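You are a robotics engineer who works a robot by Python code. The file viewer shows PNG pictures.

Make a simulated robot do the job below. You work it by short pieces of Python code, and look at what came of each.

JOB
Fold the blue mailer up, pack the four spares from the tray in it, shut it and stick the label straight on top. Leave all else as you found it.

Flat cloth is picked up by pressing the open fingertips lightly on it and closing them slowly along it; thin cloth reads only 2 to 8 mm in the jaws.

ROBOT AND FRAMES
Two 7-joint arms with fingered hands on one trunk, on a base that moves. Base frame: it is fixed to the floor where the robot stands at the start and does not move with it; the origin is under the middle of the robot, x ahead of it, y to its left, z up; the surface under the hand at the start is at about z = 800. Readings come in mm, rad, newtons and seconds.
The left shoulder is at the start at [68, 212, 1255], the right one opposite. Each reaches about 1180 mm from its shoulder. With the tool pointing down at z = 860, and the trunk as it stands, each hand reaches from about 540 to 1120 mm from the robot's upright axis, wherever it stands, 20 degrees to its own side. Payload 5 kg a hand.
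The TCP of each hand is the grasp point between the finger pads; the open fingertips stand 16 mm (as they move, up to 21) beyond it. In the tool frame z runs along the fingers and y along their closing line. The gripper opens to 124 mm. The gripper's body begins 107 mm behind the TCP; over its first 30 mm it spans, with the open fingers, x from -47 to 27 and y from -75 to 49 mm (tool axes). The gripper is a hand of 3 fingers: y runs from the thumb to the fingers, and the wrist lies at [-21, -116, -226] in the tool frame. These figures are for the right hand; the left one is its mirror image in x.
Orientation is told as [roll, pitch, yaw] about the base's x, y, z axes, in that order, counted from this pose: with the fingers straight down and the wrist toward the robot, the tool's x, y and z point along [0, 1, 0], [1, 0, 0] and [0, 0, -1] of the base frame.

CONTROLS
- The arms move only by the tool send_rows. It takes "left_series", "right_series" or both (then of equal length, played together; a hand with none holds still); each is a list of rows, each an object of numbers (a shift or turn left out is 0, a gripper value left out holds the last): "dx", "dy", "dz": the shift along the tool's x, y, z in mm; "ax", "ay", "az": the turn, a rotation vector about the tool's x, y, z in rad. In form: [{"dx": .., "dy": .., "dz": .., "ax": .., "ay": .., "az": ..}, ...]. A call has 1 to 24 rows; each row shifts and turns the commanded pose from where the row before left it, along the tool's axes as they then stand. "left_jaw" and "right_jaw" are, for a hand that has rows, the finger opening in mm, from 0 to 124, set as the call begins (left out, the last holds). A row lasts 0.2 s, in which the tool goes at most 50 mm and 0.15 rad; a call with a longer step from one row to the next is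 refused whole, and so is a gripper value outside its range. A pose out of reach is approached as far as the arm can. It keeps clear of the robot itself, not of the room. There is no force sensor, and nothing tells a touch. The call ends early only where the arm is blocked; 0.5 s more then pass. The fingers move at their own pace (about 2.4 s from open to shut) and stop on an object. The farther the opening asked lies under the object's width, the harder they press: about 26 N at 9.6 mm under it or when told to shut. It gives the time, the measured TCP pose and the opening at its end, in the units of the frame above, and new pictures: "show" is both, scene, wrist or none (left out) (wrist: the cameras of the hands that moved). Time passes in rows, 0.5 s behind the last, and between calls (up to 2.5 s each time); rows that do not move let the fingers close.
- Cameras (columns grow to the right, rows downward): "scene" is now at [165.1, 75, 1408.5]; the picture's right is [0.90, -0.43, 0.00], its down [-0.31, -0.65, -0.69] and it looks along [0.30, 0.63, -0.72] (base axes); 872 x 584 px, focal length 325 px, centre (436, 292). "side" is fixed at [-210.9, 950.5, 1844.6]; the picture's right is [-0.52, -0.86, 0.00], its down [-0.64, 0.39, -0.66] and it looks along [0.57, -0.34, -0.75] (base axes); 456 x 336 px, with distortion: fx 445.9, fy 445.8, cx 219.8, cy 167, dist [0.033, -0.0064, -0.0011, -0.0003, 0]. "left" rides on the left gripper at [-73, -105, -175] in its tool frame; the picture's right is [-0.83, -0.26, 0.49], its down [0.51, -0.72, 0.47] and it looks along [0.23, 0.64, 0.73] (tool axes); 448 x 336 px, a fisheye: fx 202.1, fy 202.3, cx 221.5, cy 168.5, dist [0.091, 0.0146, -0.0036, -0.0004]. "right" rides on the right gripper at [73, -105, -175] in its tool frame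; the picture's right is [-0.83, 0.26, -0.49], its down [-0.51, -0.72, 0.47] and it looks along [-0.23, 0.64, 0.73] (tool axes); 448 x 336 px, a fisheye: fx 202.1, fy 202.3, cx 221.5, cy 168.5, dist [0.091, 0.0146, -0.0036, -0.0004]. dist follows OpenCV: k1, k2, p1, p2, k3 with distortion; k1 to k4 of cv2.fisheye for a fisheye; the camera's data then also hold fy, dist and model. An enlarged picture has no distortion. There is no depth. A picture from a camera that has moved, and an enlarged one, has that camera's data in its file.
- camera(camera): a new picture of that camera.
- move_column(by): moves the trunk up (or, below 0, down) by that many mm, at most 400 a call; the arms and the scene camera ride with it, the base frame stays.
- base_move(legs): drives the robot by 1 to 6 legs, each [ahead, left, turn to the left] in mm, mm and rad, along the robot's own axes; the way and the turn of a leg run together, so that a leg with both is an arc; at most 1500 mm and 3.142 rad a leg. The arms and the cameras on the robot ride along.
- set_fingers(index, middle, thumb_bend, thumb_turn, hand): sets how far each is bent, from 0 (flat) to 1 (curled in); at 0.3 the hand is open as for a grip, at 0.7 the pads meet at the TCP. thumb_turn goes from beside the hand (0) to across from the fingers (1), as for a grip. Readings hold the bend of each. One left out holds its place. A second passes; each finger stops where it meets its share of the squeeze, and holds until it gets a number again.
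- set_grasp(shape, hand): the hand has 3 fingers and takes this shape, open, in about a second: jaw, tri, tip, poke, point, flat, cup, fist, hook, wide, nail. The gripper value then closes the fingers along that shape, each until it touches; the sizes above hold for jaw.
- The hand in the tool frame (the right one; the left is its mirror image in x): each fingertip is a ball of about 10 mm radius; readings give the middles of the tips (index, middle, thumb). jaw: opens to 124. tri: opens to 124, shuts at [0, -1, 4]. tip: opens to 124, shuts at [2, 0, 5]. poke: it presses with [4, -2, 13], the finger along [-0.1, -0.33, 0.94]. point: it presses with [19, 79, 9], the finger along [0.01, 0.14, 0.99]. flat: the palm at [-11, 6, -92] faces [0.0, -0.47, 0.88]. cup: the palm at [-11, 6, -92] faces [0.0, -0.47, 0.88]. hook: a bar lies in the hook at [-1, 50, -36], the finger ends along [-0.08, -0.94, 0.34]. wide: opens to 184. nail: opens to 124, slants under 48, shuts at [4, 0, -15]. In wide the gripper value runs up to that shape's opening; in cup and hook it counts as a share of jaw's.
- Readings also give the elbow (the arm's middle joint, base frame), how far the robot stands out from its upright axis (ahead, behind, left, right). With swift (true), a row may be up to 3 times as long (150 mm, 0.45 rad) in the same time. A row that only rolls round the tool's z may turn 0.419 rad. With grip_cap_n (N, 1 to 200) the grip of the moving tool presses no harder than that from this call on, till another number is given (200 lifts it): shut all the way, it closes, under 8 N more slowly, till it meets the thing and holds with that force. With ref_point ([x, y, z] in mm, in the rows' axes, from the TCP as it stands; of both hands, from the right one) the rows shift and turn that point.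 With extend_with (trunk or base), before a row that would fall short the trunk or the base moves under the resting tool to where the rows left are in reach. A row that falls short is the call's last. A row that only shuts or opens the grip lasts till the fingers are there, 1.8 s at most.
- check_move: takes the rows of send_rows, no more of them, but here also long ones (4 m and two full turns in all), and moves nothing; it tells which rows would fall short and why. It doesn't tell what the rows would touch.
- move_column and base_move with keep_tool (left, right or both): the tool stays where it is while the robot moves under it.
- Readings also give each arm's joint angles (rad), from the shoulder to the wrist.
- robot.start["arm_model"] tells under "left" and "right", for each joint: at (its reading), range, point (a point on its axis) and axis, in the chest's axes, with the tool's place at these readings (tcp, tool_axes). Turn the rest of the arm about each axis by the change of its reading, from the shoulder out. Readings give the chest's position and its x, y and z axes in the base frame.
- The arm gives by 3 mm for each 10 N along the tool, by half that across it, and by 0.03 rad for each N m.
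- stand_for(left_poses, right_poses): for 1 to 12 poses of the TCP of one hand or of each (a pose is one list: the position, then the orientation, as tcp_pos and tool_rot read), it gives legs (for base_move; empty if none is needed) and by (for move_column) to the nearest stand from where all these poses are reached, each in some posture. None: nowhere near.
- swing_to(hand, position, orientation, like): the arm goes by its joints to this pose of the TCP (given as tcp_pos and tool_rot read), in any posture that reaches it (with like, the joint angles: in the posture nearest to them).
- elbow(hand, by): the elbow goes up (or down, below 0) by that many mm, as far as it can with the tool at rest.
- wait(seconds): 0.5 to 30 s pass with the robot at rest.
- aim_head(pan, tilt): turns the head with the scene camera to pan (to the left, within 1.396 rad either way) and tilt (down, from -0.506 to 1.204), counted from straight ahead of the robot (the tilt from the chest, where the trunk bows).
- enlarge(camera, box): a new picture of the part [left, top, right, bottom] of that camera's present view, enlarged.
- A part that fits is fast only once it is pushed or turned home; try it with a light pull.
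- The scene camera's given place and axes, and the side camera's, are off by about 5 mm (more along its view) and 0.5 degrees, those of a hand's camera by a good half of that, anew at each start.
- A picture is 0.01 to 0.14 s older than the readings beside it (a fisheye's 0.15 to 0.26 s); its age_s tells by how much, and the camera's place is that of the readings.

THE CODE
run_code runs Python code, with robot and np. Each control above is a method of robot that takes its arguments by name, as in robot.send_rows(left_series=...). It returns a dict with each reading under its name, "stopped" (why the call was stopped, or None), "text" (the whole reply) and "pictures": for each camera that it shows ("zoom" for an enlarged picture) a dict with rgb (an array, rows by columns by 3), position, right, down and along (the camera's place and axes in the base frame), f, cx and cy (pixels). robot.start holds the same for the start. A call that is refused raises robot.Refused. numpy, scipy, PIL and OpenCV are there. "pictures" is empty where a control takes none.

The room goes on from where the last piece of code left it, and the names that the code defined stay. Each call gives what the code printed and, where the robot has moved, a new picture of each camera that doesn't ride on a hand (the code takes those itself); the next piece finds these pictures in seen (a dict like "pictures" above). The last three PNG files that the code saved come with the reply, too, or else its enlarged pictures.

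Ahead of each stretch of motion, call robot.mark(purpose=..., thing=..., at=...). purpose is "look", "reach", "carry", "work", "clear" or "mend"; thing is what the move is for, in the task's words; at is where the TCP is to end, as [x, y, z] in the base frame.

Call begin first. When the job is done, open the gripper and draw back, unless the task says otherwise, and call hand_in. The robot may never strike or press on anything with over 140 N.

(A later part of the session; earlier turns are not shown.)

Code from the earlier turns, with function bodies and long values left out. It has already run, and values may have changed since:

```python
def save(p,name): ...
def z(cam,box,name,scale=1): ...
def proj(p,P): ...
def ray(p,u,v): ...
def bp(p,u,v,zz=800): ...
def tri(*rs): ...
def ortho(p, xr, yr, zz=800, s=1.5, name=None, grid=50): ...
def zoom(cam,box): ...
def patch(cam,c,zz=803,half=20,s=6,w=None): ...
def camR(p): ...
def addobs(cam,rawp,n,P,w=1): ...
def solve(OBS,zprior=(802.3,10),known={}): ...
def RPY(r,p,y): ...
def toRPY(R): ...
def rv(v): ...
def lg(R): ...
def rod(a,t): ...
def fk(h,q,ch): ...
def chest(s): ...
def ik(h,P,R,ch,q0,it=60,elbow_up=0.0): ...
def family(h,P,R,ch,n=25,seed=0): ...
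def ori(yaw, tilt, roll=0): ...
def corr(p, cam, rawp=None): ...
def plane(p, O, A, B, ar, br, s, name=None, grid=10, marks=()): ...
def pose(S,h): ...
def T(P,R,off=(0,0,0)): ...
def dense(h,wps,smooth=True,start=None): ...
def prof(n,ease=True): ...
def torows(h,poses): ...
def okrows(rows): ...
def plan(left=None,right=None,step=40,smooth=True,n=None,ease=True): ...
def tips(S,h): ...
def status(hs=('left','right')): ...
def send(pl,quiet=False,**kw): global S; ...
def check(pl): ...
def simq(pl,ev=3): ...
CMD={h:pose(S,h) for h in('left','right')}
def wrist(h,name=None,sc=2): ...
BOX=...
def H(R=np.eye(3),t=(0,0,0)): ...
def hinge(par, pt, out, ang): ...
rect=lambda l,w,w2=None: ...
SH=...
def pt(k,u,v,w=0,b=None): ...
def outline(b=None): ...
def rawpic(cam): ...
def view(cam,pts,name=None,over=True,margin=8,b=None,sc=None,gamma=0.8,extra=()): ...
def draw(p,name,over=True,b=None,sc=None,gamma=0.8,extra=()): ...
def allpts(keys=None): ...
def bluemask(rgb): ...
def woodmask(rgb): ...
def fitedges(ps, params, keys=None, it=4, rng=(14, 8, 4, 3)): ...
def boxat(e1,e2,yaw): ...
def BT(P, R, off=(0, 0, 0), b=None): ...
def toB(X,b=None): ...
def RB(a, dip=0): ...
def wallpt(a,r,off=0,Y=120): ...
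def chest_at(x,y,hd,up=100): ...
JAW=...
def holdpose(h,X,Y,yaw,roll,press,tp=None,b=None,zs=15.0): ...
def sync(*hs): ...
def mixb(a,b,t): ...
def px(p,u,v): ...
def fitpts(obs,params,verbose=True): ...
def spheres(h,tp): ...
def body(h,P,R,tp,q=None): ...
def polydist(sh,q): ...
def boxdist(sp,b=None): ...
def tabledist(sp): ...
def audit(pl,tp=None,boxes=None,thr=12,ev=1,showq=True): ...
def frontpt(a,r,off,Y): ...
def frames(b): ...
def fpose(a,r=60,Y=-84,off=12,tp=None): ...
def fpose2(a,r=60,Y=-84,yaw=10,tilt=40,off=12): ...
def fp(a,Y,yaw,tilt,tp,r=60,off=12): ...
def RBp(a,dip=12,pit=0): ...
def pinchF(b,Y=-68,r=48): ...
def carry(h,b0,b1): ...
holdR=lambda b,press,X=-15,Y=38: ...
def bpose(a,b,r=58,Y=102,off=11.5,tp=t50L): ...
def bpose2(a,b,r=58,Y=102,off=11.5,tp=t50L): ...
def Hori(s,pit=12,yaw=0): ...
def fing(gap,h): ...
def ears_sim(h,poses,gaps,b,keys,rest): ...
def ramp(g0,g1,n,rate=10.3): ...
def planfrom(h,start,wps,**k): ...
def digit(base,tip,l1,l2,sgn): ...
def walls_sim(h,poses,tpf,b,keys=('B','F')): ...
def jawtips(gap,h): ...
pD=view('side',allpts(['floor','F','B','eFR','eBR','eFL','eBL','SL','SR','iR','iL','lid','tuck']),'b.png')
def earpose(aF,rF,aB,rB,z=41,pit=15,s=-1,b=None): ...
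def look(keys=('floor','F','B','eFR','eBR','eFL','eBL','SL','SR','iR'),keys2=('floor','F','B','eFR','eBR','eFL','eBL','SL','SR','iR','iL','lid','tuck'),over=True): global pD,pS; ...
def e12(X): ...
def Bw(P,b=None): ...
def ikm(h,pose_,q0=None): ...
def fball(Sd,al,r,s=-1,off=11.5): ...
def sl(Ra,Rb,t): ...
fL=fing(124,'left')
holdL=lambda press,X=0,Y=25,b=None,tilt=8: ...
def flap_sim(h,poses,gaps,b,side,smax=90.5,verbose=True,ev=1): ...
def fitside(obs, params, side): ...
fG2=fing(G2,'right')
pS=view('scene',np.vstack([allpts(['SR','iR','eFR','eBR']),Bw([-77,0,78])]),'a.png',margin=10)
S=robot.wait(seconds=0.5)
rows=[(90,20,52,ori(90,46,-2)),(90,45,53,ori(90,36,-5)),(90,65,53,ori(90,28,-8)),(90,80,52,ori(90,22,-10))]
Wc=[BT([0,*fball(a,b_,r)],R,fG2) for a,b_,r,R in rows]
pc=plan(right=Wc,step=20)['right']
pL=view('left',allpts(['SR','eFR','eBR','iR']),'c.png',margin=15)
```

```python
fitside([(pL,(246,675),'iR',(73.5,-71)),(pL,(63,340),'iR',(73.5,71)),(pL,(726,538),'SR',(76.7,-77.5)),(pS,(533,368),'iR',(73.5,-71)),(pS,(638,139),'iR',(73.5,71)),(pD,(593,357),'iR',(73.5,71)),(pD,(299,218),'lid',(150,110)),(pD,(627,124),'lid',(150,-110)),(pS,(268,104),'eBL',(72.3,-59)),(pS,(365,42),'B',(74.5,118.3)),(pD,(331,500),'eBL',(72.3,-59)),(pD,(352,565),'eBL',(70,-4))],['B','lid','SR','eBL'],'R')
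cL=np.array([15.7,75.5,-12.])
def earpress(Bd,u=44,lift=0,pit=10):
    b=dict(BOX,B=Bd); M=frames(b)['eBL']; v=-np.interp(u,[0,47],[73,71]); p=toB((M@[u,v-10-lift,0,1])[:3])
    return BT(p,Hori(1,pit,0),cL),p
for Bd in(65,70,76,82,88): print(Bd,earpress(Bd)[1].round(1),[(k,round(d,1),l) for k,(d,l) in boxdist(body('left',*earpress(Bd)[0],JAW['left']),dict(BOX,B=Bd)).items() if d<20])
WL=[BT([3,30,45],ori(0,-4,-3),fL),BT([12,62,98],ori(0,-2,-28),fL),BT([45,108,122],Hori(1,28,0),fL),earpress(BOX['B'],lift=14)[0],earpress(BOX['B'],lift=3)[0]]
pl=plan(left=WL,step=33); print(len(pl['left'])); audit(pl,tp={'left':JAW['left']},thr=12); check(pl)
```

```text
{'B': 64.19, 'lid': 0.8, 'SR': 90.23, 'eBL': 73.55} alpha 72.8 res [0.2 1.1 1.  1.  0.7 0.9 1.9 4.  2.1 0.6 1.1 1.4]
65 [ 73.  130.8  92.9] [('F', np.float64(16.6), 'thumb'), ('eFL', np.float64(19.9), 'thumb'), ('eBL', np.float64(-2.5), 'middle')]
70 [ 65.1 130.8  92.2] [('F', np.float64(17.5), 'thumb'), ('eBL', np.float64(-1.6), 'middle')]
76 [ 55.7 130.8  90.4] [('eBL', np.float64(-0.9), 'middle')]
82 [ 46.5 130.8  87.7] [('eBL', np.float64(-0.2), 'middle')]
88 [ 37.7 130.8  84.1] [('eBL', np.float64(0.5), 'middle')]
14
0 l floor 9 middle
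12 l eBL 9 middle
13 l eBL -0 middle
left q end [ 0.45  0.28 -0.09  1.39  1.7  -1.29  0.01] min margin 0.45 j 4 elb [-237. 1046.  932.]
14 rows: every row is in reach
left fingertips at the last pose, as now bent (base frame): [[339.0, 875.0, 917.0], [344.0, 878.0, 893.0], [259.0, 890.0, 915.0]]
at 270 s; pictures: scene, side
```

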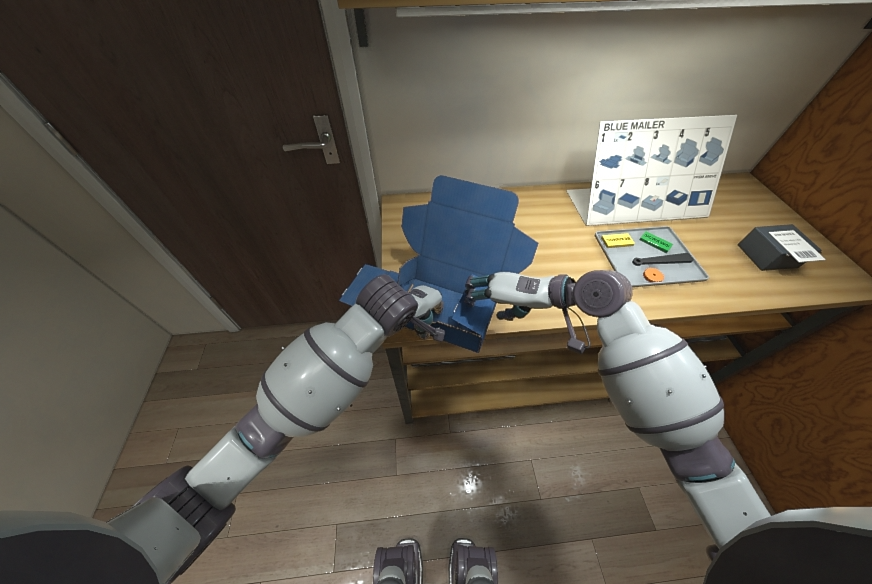

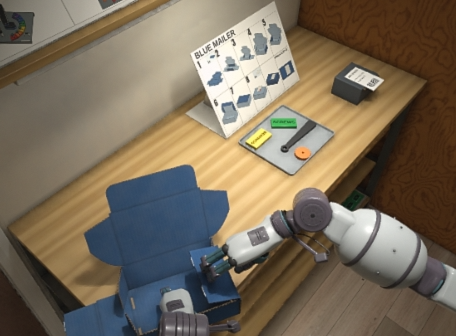

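```python
WL=[BT([3,30,45],ori(0,-4,-3),fL),BT([12,62,98],ori(0,-2,-28),fL),BT([45,108,122],Hori(1,28,0),fL),earpress(BOX['B'],lift=16)[0],earpress(BOX['B'],lift=7)[0]]
pl=plan(left=WL,step=33); pl['left']=[CMD['left']]*2+pl['left']
robot.mark(purpose='reach',thing='back wall of the blue mailer (by its left ear)',at=pl['left'][-1][0].round().tolist())
ok=send(pl,left_jaw=124); print(S['left_shape']); status(['right'])
look()
pL=view('left',allpts(['SR','eBL','iR','floor']),'c.png',margin=15)
```

```text
left P [270.8 893.1 913.6] err [-0.7  1.7  0.5] [-0.2  0.2  0.1] gap 132.2 bend [0.28, 0.27, 0.25, 0.97] elb [-235.8, 1045.6, 931.9] 
   tips [[347.0, 877.4, 921.9], [348.8, 882.0, 897.7], [199.5, 904.0, 913.9]] tool [[-8.6, 77.8, 0.2], [16.1, 78.8, -0.5], [-0.5, -72.1, 2.1]] 
   q [0.45, 0.276, -0.079, 1.396, 1.693, -1.299, 0.021]
wide
right P [225.1 674.2 896.4] err [-1.9 -0.5  3.3] [ 0.1 -0.2 -0.3] gap 57.6 bend [0.52, 0.51, 0.51, 1.0] elb [-180.9, 257.0, 947.9] 
   tips [[222.3, 712.3, 904.5], [244.5, 709.2, 909.1], [221.5, 638.8, 877.9]] tool [[8.3, 37.8, 4.9], [-14.5, 39.1, 4.8], [0.2, -39.9, 4.0]] 
   q [0.213, 0.522, -0.197, 2.028, 1.203, -1.068, -0.934]
L [[79.0, 116.0, 121.0], [80.0, 121.0, 97.0], [-71.0, 115.0, 113.0]] R [[-14.0, -69.0, 104.0], [9.0, -68.0, 109.0], [-1.0, -141.0, 77.0]]
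at 274 s; pictures: scene, side, a.png, b.png, c.png
```

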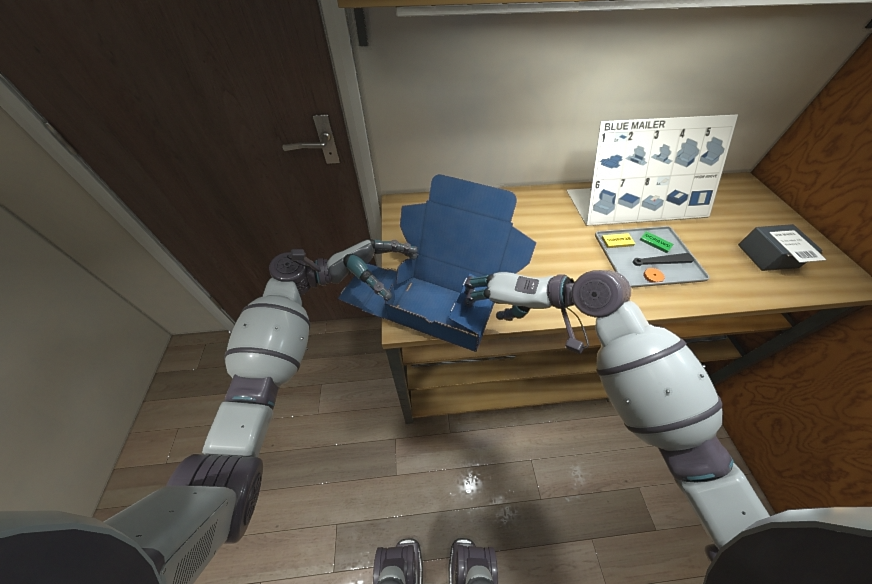

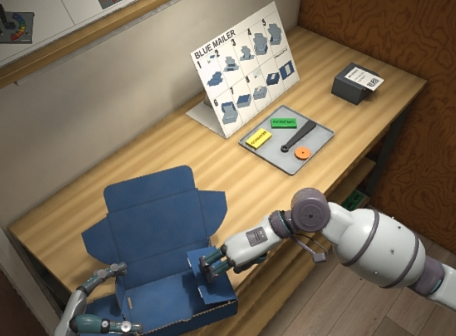

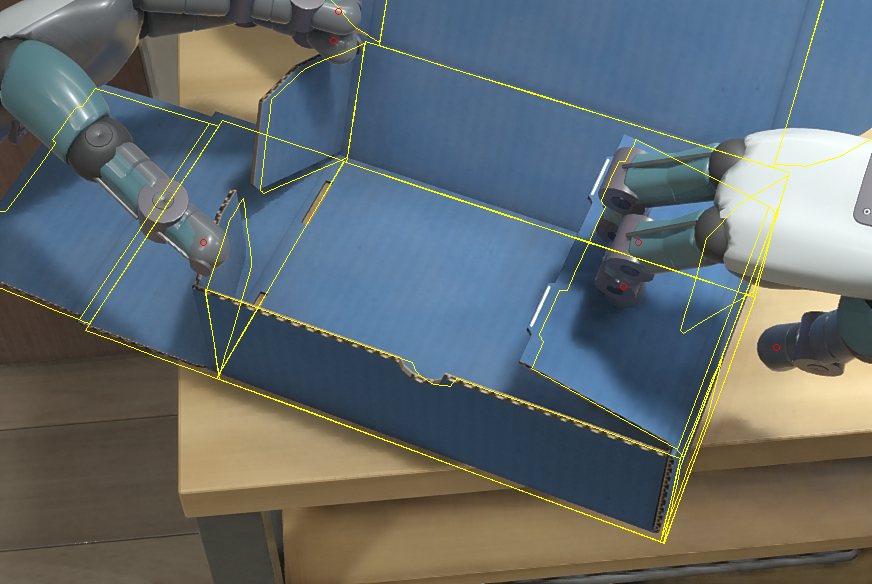

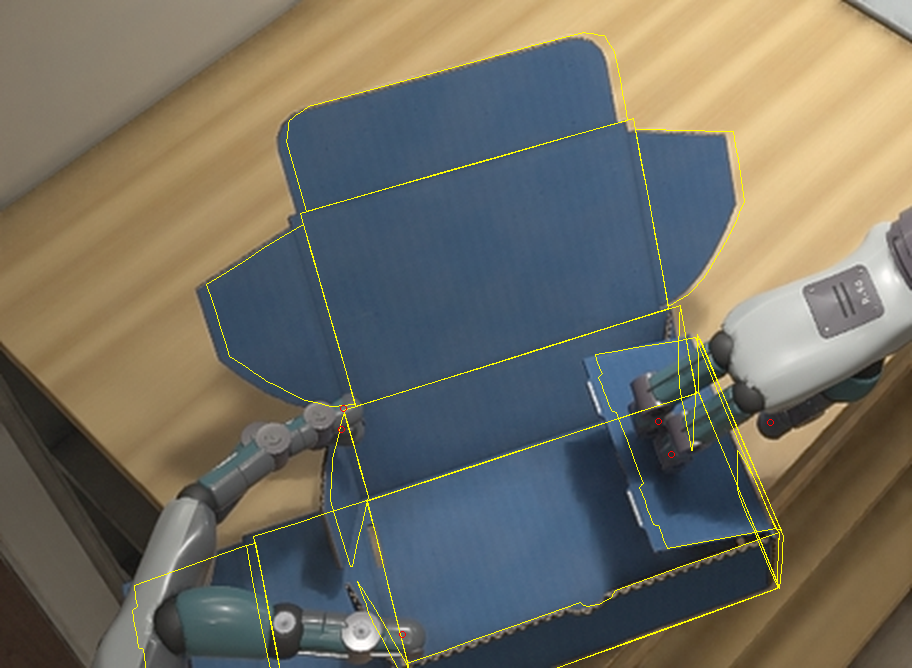

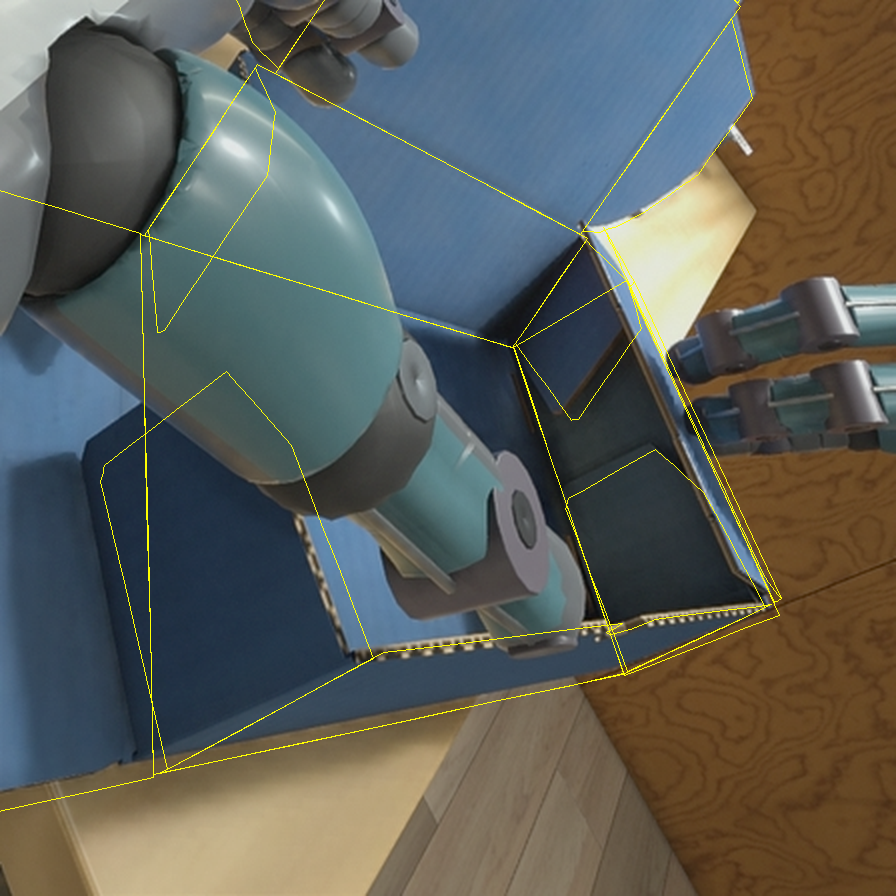

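```python
fitside([(pS,(194,287),'F',(76,-118.3)),(pS,(416,374),'F',(65,0)),(pS,(316,204),'floor',(41.5,114.7)),(pS,(658,533),'floor',(-77,-120)),(pS,(520,362),'iR',(73.5,-71)),(pS,(624,135),'iR',(73.5,71)),(pD,(584,359),'iR',(73.5,71)),(pD,(652,552),'iR',(73.5,-71)),(pD,(289,216),'lid',(150,110)),(pD,(625,124),'lid',(150,-110)),(pS,(259,101),'eBL',(72.3,-59)),(pD,(123,587),'iL',(73.5,-71)),(pS,(233,190),'eFL',(72.3,59)),(pL,(558,412),'eBR',(70,4)),(pL,(348,657),'F',(76,-118.3))],['x','y','yaw','F','B','lid','SR','eBL','eBR','eFL'],'R')
cL=np.array([15.9,81,-15.]) # this hand's fingers stand a little wider now
print(S['left_fingertips'],toB(CMD['left'][0]+CMD['left'][1]@cL).round(1),earpress(BOX['B'])[1].round(1))
W=[earpress(BOX['B'],lift=1.5)[0]]+[earpress(a)[0] for a in(70,76,82,86,89)]
pl=plan(left=W,step=7); print(len(pl['left']))
for Bd,w in zip((64,70,76,82,86,89),W): print(Bd,[(k,round(d,1),l) for k,(d,l) in boxdist(body('left',*w,S['left_fingertips']),dict(BOX,B=Bd)).items() if d<20])
draw(pS,'a.png',extra=[CMD['left'][0]+CMD['left'][1]@cL])
pL2=view('scene',np.vstack([allpts(['eBL']),tips(S,'left')[:2]]),'b.png',margin=12,extra=[CMD['left'][0]+CMD['left'][1]@cL])
```

```text
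{'x': 252.59, 'y': 783.76, 'yaw': -10.46, 'F': 90.7, 'B': 66.7, 'lid': -0.36, 'SR': 89.51, 'eBL': 74.12, 'eBR': 111.98, 'eFL': 76.91} alpha 77.1 res [1.5 3.  0.5 2.6 0.7 0.8 0.8 1.5 1.3 1.2 0.9 0.8 0.1 1.2 2.7]
[[-8.6, 77.8, 0.2], [16.1, 78.8, -0.5], [-0.5, -72.1, 2.1]] [ 80.1 126.6  99.5] [ 70.2 130.3  92.8]
7
64 [('F', np.float64(18.3), 'thumb'), ('eBL', np.float64(-2.2), 'middle')]
70 [('F', np.float64(18.2), 'thumb'), ('eBL', np.float64(-2.5), 'middle')]
76 [('eBL', np.float64(-2.1), 'middle')]
82 [('eBL', np.float64(-1.7), 'middle')]
86 [('eBL', np.float64(-1.4), 'middle')]
89 [('eBL', np.float64(-1.2), 'middle')]
at 274 s; pictures: a.png, b.png
```

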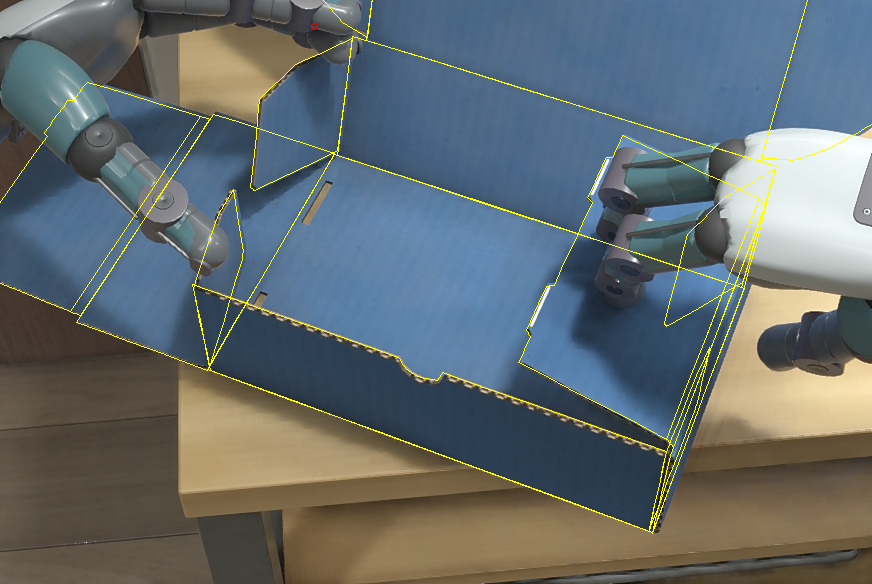

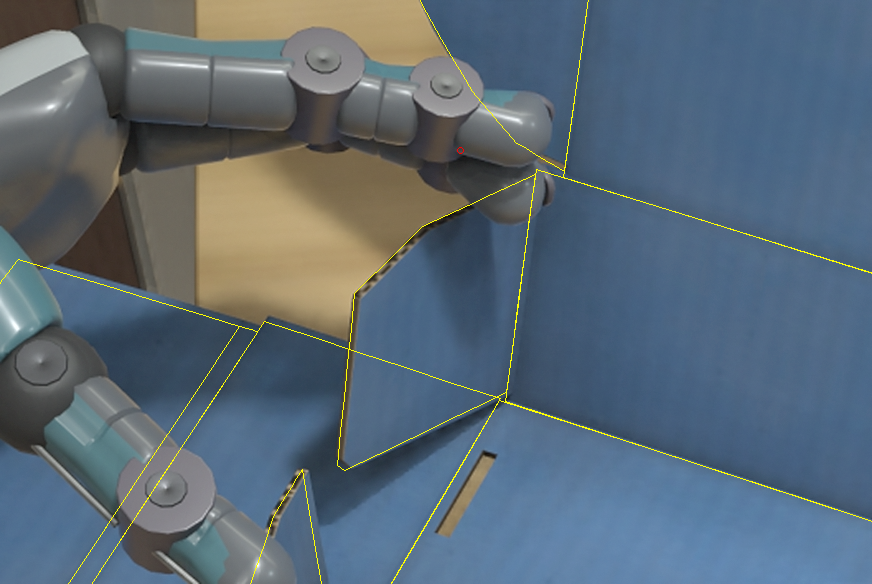

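```python
W=[earpress(BOX['B'],u=41,lift=1)[0]]+[earpress(a,u=41)[0] for a in(72,78,84,88.5)]
pl=plan(left=W,step=7); print(len(pl['left']))
robot.mark(purpose='work',thing='back wall of the blue mailer (by its left ear)',at=pl['left'][-1][0].round().tolist())
ok=send(pl); status(['right'])
BOX.update(B=88,eBR=90,lid=0)
look()
pL=view('left',allpts(['SR','eBR','iR']),'c.png',margin=15)
```

```text
7
left P [232.  901.1 898.6] err [-0.3 -0.3  1.3] [-0.1 -0.   0. ] gap 125.8 bend [0.31, 0.3, 0.33, 0.97] elb [-272.7, 1047.3, 920.7] 
   tips [[301.4, 883.1, 905.9], [301.9, 886.5, 881.6], [160.7, 912.0, 898.7]] tool [[-8.0, 71.5, 3.8], [16.5, 71.4, 4.6], [-0.5, -72.1, 2.1]] 
   q [0.367, 0.298, -0.049, 1.456, 1.716, -1.307, -0.005]
right P [225.2 674.5 894.6] err [-1.8 -0.2  1.5] [ 0.  -0.3 -0.2] gap 57.5 bend [0.51, 0.51, 0.51, 1.0] elb [-180.9, 257.0, 947.9] 
   tips [[221.1, 713.0, 902.2], [244.6, 709.5, 907.3], [221.6, 639.1, 876.2]] tool [[9.7, 37.9, 5.1], [-14.5, 39.1, 4.8], [0.2, -39.9, 4.0]] 
   q [0.213, 0.522, -0.197, 2.026, 1.201, -1.068, -0.934]
L [[30.0, 107.0, 105.0], [30.0, 110.0, 81.0], [-114.0, 109.0, 98.0]] R [[-18.0, -75.0, 102.0], [6.0, -74.0, 107.0], [-4.0, -148.0, 76.0]]
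at 276 s; pictures: scene, side, a.png, b.png, c.png
```

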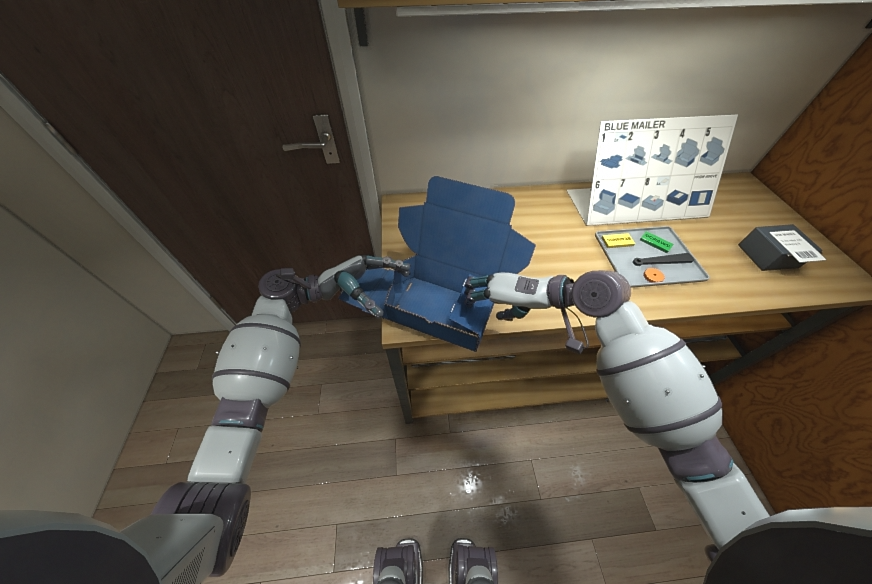

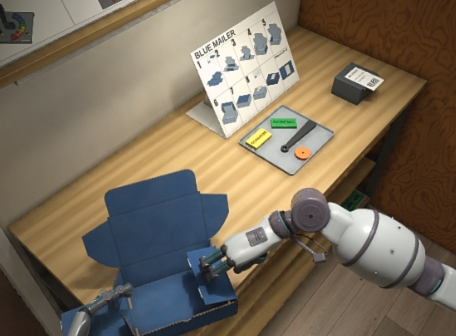

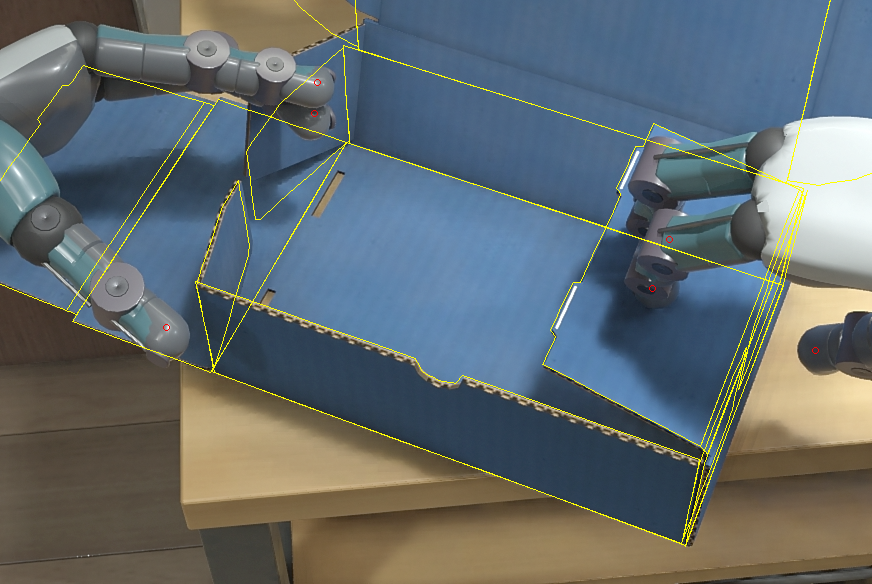

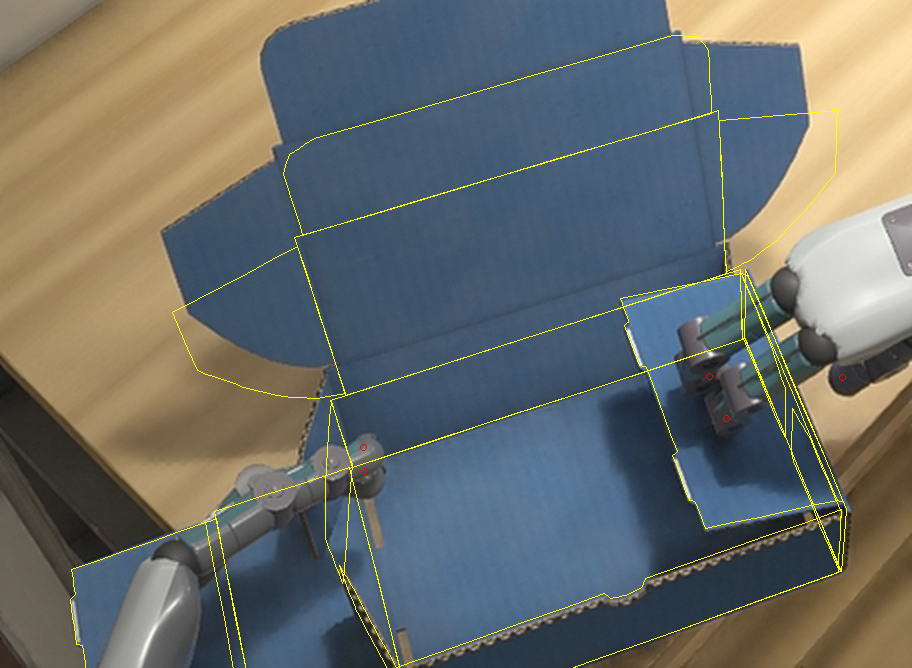

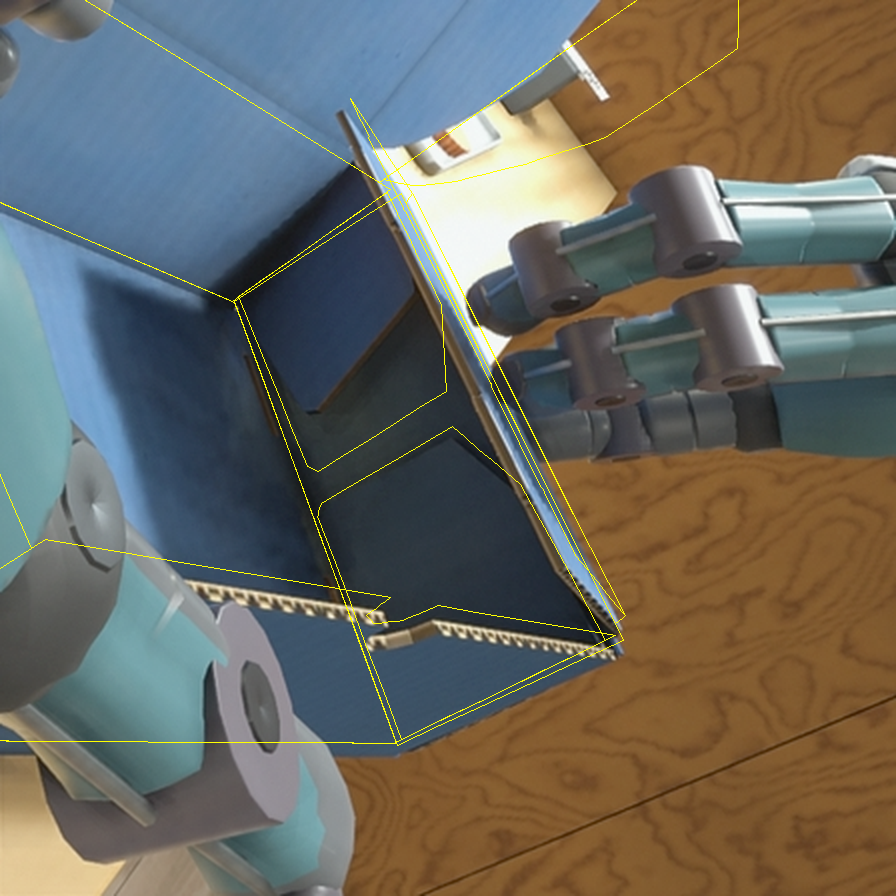

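```python
BOX.update(B=72,eBL=58,eBR=105)
pL2=view('scene',np.vstack([allpts(['eBL']),tips(S,'left')[:2]]),None,margin=14)
fitside([(pS,(198,284),'F',(76,-118.3)),(pS,(438,384),'F',(65,0)),(pS,(328,195),'floor',(41.5,114.7)),(pS,(543,364),'iR',(73.5,-71)),(pS,(652,124),'iR',(73.5,71)),(pD,(620,298),'iR',(73.5,71)),(pD,(705,529),'iR',(73.5,-71)),(pD,(272,147),'lid',(150,110)),(pD,(680,31),'lid',(150,-110)),(pD,(71,568),'iL',(73.5,-71)),(pL,(314,410),'eBR',(70,4)),(pD,(315,555),'eBL',(70,-4)),(pS,(247,186),'eBL',(70,-4)),(pS,(363,25),'B',(74.5,118.3)),(pL,(418,290),'eBR',(72.3,59))],['x','y','yaw','F','B','lid','SR','eBL','eBR'],'R')
draw(pL2,'a.png',extra=tips(S,'left')); draw(pL,'c.png')
for h in ('left','right'):
    sp=body(h,*pose(S,h),S[h+'_fingertips']); print(h,toB(tips(S,h)).round(),[(k,round(d,1),l) for k,(d,l) in boxdist(sp).items() if d<15])
for k,sg in (('eBL',-1),('eBR',1)): print(k,[toB(pt(k,u,v*sg)).round(1) for u,v in((69,3),(72.3,59),(47,71),(0,73))])
print([toB(pt('dL',*q)).round() for q in SH['dL']])
```

```text
{'x': 252.99, 'y': 783.17, 'yaw': -10.51, 'F': 89.23, 'B': 72.41, 'lid': -2.52, 'SR': 90.01, 'eBL': 65.24, 'eBR': 108.83} alpha 77.2 res [1.1 0.7 0.5 0.2 0.8 0.6 0.3 1.2 0.4 1.  1.5 3.1 2.4 1.5 1.8]
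left [[  29.  107.  105.]
 [  29.  111.   81.]
 [-114.  110.   98.]] [('eBL', np.float64(4.7), 'middle')]
right [[ -19.  -75.  102.]
 [   5.  -74.  107.]
 [  -5. -147.   76.]] [('iR', np.float64(-2.0), 'index')]
eBL [array([ 18.2, 147.2,  23.3]), array([ 32.2, 148.6,  77.6]), array([ 57.8, 138. ,  82.1]), array([ 99.1, 118.3,  71.1])]
eBR [array([ 15.7, -96. ,  24.1]), array([ 29.6, -95. ,  78.4]), array([  56.1, -103.1,   82.6]), array([  99.1, -118.3,   71.1])]
[array([100., 110.,  74.]), array([102., 125.,  78.]), array([105., 140.,  88.]), array([113., 158., 108.]), array([122., 176., 134.]), array([141., 176., 185.]), array([148., 110., 206.])]
at 276 s; pictures: a.png, c.png
```

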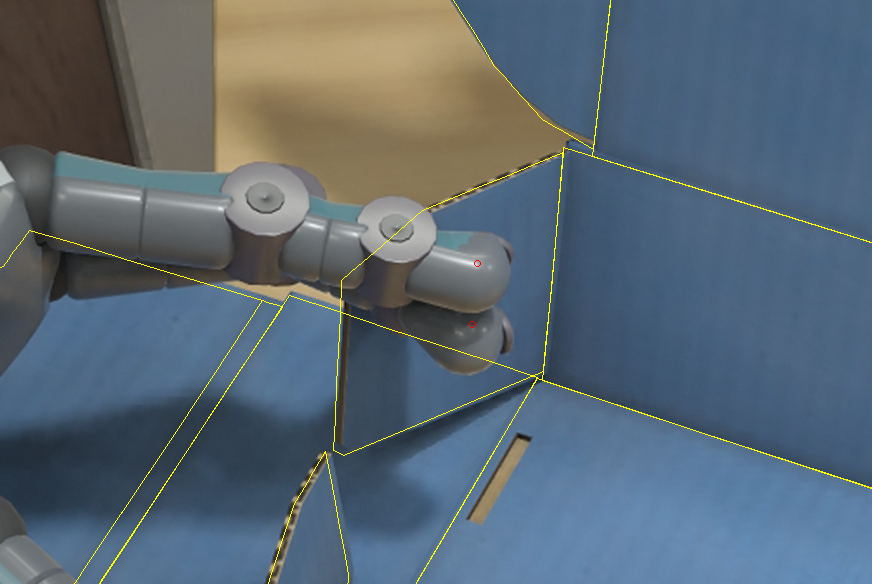

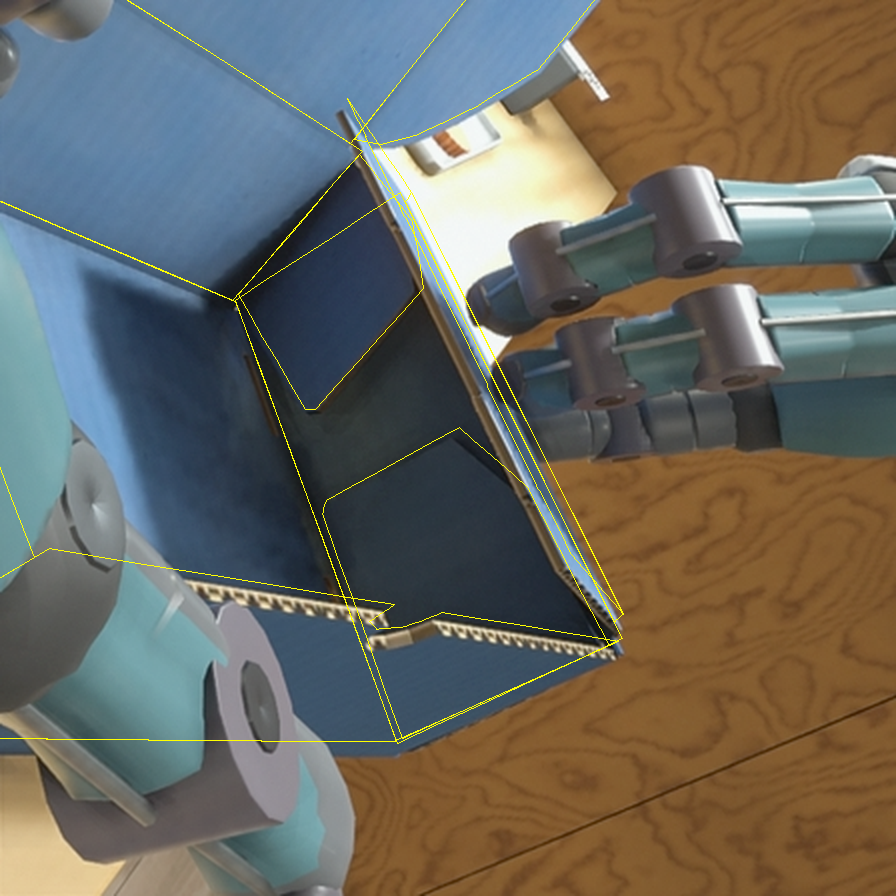

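```python
cL=np.array([16.2,70,-8.])
def earpress(Bd,u=33,lift=0,pit=3,e=72):
    b=dict(BOX,B=Bd,eBL=e); M=frames(b)['eBL']; v=-np.interp(u,[0,47],[73,71]); p=toB((M@[u,v-9.3-lift,0,1])[:3])
    return BT(p,Hori(1,pit,0),cL),p
print(toB(CMD['left'][0]+CMD['left'][1]@cL).round(1),[earpress(a)[1].round(1) for a in(72,80,90)])
W=[BT([38,126,95],Hori(1,8,0),cL),BT([62,129,98],Hori(1,4,0),cL),earpress(71,lift=3)[0]]
pa_=plan(left=W,step=14)['left']
pb_=planfrom('left',pa_[-1],[earpress(a,lift=-0.5)[0] for a in(74,80,85,89.5)],step=6.5)
pl={'left':pa_+pb_}; print(len(pa_),len(pb_))
for w in pa_: print([(k,round(d,1),l) for k,(d,l) in boxdist(body('left',*w,S['left_fingertips']),dict(BOX,eBL=70)).items() if d<12])
print([(k,round(d,1),l) for k,(d,l) in boxdist(body('left',*pb_[-1],S['left_fingertips']),dict(BOX,eBL=72,B=89.5)).items() if d<20])
robot.mark(purpose='mend',thing='back wall of the blue mailer (by its left ear)',at=pl['left'][-1][0].round().tolist())
ok=send(pl); status(['right'])
BOX.update(B=88,eBR=90,lid=0,eBL=72)
look()
pL=view('left',allpts(['SR','eBR','iR']),'c.png',margin=15)
```

```text
[ 28.1 123.2  82.2] [array([ 72.1, 128.5,  88.1]), array([ 60.1, 128.5,  86.6]), array([ 45.6, 128.5,  82.4])]
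4 5
[('eBL', np.float64(5.1), 'middle')]
[('eBL', np.float64(5.5), 'middle')]
[('eBL', np.float64(4.1), 'middle')]
[('eBL', np.float64(0.9), 'middle')]
[('F', np.float64(15.1), 'thumb'), ('B', np.float64(19.2), 'middle'), ('eFL', np.float64(17.5), 'thumb'), ('eBL', np.float64(-2.7), 'middle'), ('lid', np.float64(19.5), 'middle'), ('dL', np.float64(19.0), 'middle')]
left P [252.1 905.4 899.5] err [0.6 0.3 1.1] [-0.2  0.1  0.6] gap 125.8 bend [0.31, 0.3, 0.33, 0.97] elb [-250.9, 1036.2, 920.9] 
   tips [[321.8, 889.0, 907.2], [322.7, 888.7, 884.3], [180.7, 915.7, 900.0]] tool [[-8.0, 71.5, 3.8], [14.9, 72.4, 5.0], [-0.5, -72.1, 2.1]] 
   q [0.412, 0.258, -0.03, 1.344, 1.787, -1.339, -0.016]
right P [225.6 674.  894.2] err [-1.4 -0.7  1.1] [ 0.  -0.3 -0.2] gap 57.5 bend [0.51, 0.51, 0.51, 1.0] elb [-180.9, 257.0, 947.9] 
   tips [[222.3, 713.7, 902.5], [245.0, 709.0, 906.9], [222.0, 638.6, 875.8]] tool [[9.0, 39.3, 5.1], [-14.5, 39.1, 4.8], [0.2, -39.9, 4.0]] 
   q [0.213, 0.522, -0.197, 2.026, 1.201, -1.07, -0.935]
L [[48.0, 117.0, 107.0], [49.0, 117.0, 84.0], [-95.0, 117.0, 99.0]] R [[-17.0, -74.0, 102.0], [6.0, -74.0, 106.0], [-4.0, -148.0, 75.0]]
at 279 s; pictures: scene, side, a.png, b.png, c.png
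```

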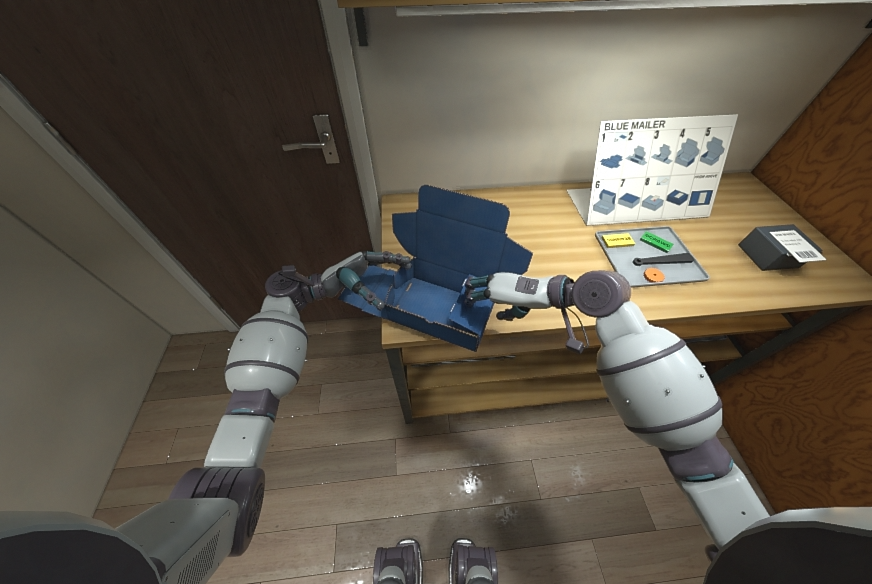

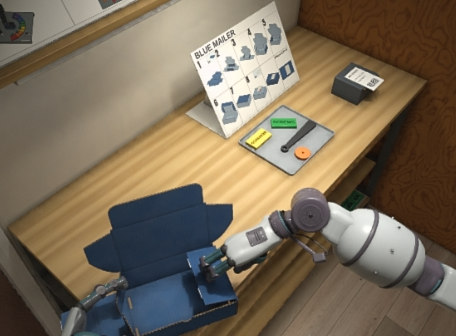

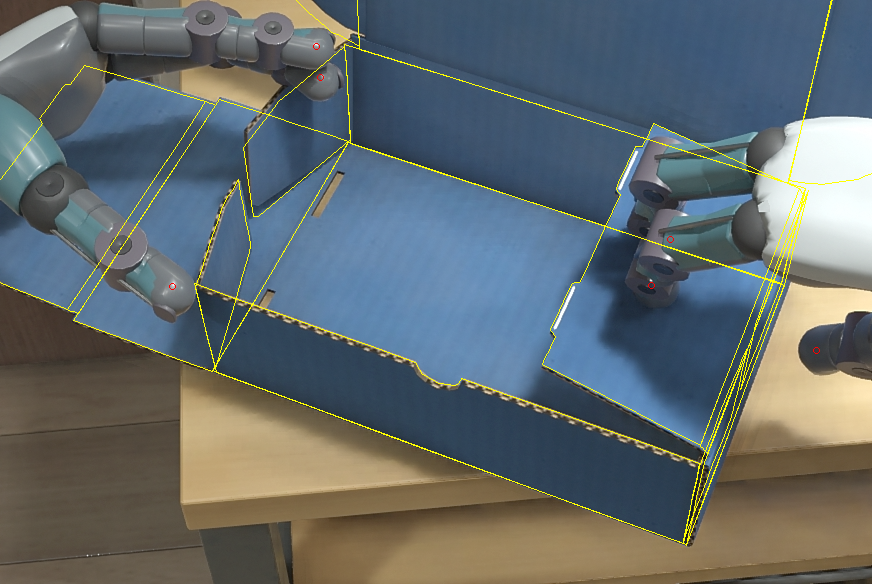

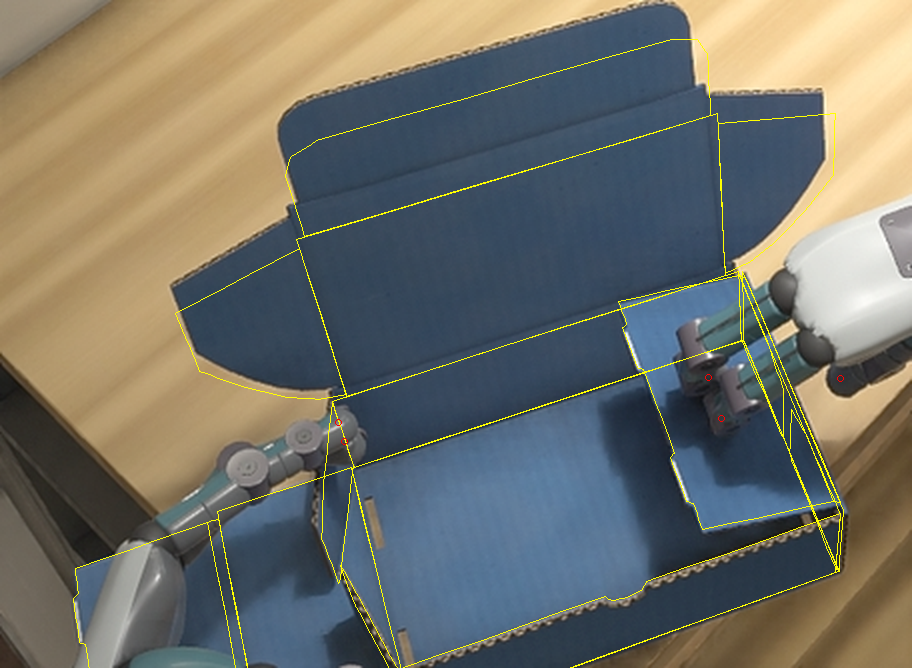

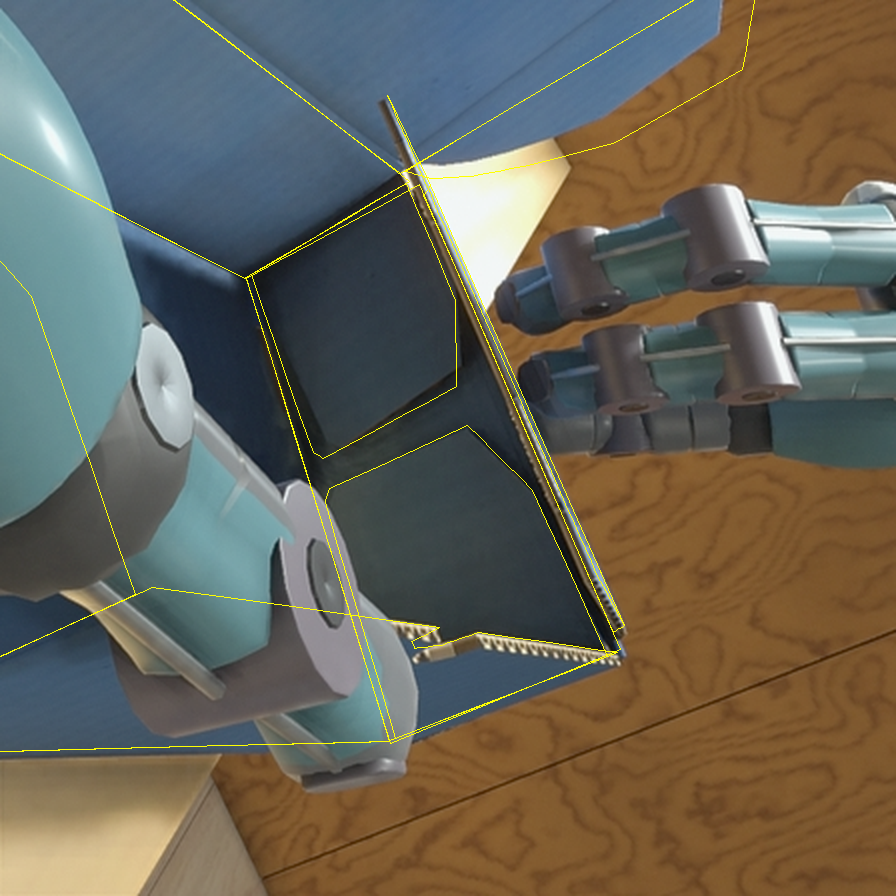

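```python
fitside([(pD,(287,206),'lid',(150,110)),(pD,(705,85),'lid',(150,-110)),(pS,(347,37),'B',(74.5,118.3)),(pS,(246,131),'eBL',(72.3,-59)),(pS,(543,365),'iR',(73.5,-71)),(pS,(653,125),'iR',(73.5,71)),(pL,(450,375),'eBR',(72.3,59)),(pS,(198,284),'F',(76,-118.3)),(pS,(438,384),'F',(65,0))],['B','lid','eBL','F'],'R')
G3=47; fG3=fing(G3,'right')
rows=[(90,95,47,ori(90,17,-11)),(90,115,47,ori(90,11,-12)),(90,133,50,ori(90,6,-13))]
We=[BT([0,*fball(a,b_,r)],R,fG3) for a,b_,r,R in rows]; pe=plan(right=We,step=13)['right']
thumbY=-132.6
gs2=[37,27,17,9,9]; zs2=[44,36,31,28,27]; ts=[4,2,1,0,0]
pf=[BT([0,thumbY,z_-2],ori(90,t,-13),jawtips(g,'right')[2]) for g,z_,t in zip(gs2,zs2,ts)]
KK=[155,300,300]
print(len(pe)); bb=flap_sim('right',[CMD['right']]+pe+pf,[58,50]+[G3]*(len(pe)-1)+gs2,dict(BOX,eFR=92,eBR=92,B=88),'R')
print([toB(p[0]).round().tolist() for p in pe+pf]); check({'right':pe+pf})
```

```text
{'B': 84.72, 'lid': -3.51, 'eBL': 70.05, 'F': 89.5} alpha 77.6 res [0.8 0.6 1.3 2.6 0.6 0.4 4.4 1.2 0.6]
7
0 g58 S90 a79  | out thumb d15.4 u74 v-3 w-28 | in index d-0.2 u44 v-16 w-11 [] 
1 g50 S90 a85  | out thumb d7.8 u74 v-2 w-20 | in index d-0.3 u43 v-14 w-11 [] 
2 g47 S90 a94  | out thumb d1.5 u71 v-0 w-14 | in index d-0.3 u46 v-12 w-11 [] 
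3 g47 S90 a102  | out thumb d1.6 u67 v-1 w-14 | in index d-0.3 u46 v-12 w-11 [] 
4 g47 S89 a112  | out thumb d0.5 u62 v-1 w-13 | in index d-0.3 u48 v-12 w-11 [] 
5 g47 S88 a121  | out thumb d-0.1 u57 v-2 w-12 | in index d-0.3 u51 v-12 w-11 [] 
6 g47 S85 a130  | out thumb d-0.1 u52 v-2 w-12 | in index d-0.3 u55 v-12 w-11 [] 
7 g47 S84 a134  | out thumb d-0.1 u49 v-3 w-12 | in index d-0.3 u58 v-12 w-11 [] 
8 g37 S89 a144  | out thumb d-0.2 u41 v0 w-12 | in index d-0.3 u53 v-9 w-11 ['eFR 5 thumb', 'eBR 6 thumb'] 
9 g27 S89 a159  | out thumb d-0.4 u33 v0 w-12 | in index d-0.3 u54 v-8 w-11 ['eFR 5 thumb', 'eBR 6 thumb'] 
10 g17 S88 a170  | out thumb d-0.5 u28 v0 w-12 | in index d-0.3 u54 v-8 w-11 ['eFR 5 thumb', 'eBR 6 thumb'] 
11 g9 S88 a179  | out thumb d-0.6 u25 v0 w-12 | in index d-0.3 u56 v-8 w-11 ['eFR 2 index', 'eBR 2 middle'] 
12 g9 S88 a179  | out thumb d-0.6 u24 v0 w-12 | in index d-0.3 u57 v-8 w-11 ['eFR 2 index', 'eBR 2 middle'] table 11 index
[[-4.0, -107.0, 90.0], [-3.0, -102.0, 86.0], [-3.0, -101.0, 80.0], [-3.0, -101.0, 74.0], [-4.0, -102.0, 67.0], [-4.0, -103.0, 59.0], [-4.0, -104.0, 55.0], [-1.0, -104.0, 47.0], [-1.0, -109.0, 38.0], [-1.0, -114.0, 32.0], [-1.0, -118.0, 29.0], [-1.0, -118.0, 28.0]]
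12 rows: every row is in reach
right fingertips at the last pose, as now bent (base frame): [[229.0, 706.0, 823.0], [252.0, 702.0, 828.0], [223.0, 627.0, 826.0]]
at 279 s; pictures: scene, side
```

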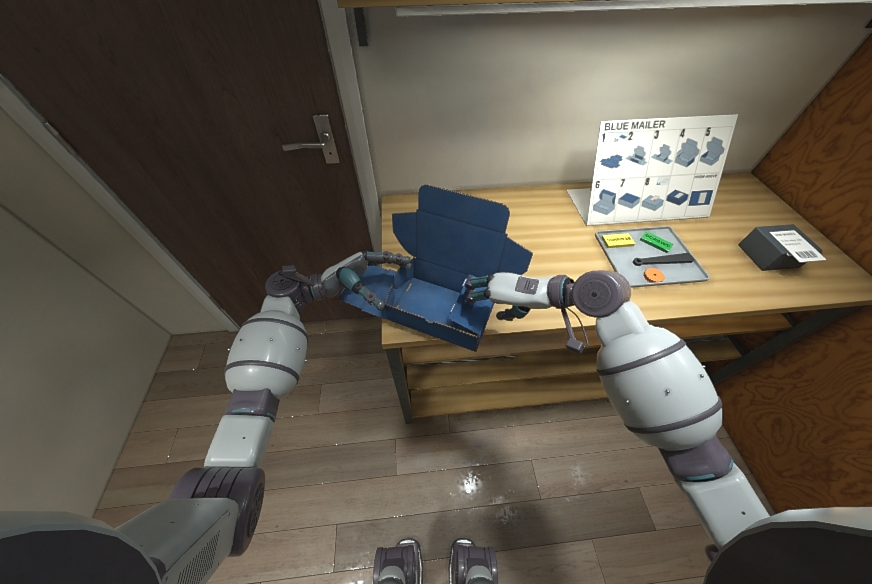

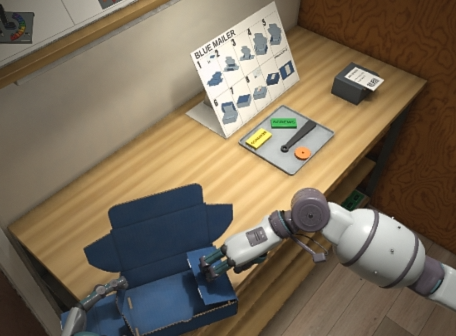

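```python
rows=[(90,95,47,ori(90,17,-11)),(90,115,48,ori(90,11,-12)),(90,131,53,ori(90,6,-13))]
We=[BT([1,*fball(a,b_,r)],R,fG3) for a,b_,r,R in rows]; pe=plan(right=We,step=13)['right']
P,R=CMD['left']; d=Bw([-2,0,-1.8])-Bw([0,0,0]); pl={'right':[CMD['right']]+pe,'left':[(P+d*0.6,R)]+[(P+d,R)]*len(pe)}
robot.mark(purpose='work',thing='right inner wall of the blue mailer',at=pe[-1][0].round().tolist())
ok=send(pl,right_jaw=G3)
BOX.update(SR=88,tR=66,iR=66,B=88)
look()
pL=view('left',np.vstack([allpts(['SR','eBR','iR']),Bw([0,-60,0])]),'c.png',margin=15)
```

```text
right P [230.9 683.  856.5] err [-0.7 -1.6  0.9] [-0.  -0.3 -0.4] gap 48.4 bend [0.54, 0.55, 0.53, 1.0] elb [-147.2, 278.6, 945.9] 
   tips [[229.4, 718.2, 853.0], [251.7, 713.3, 858.5], [226.6, 648.6, 850.0]] tool [[8.7, 33.9, 5.1], [-14.8, 33.3, 5.0], [-0.7, -35.1, 3.2]] 
   q [0.298, 0.497, -0.349, 2.032, 0.836, -1.196, -0.731]
left P [248.3 906.5 897.8] err [-1.3  1.   1.2] [-0.2 -0.   0.6] gap 125.3 bend [0.31, 0.3, 0.33, 0.97] elb [-251.5, 1034.1, 921.6] 
   tips [[318.0, 890.1, 905.7], [317.9, 891.0, 883.2], [176.9, 916.8, 898.1]] tool [[-8.0, 71.5, 3.8], [14.5, 71.2, 4.0], [-0.5, -72.1, 2.1]] 
   q [0.407, 0.258, -0.028, 1.346, 1.789, -1.339, -0.021]
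L [[44.0, 117.0, 105.0], [44.0, 118.0, 83.0], [-99.0, 118.0, 98.0]] R [[-11.0, -68.0, 53.0], [12.0, -69.0, 58.0], [-1.0, -137.0, 49.0]]
at 281 s; pictures: scene, side, a.png, b.png, c.png
```

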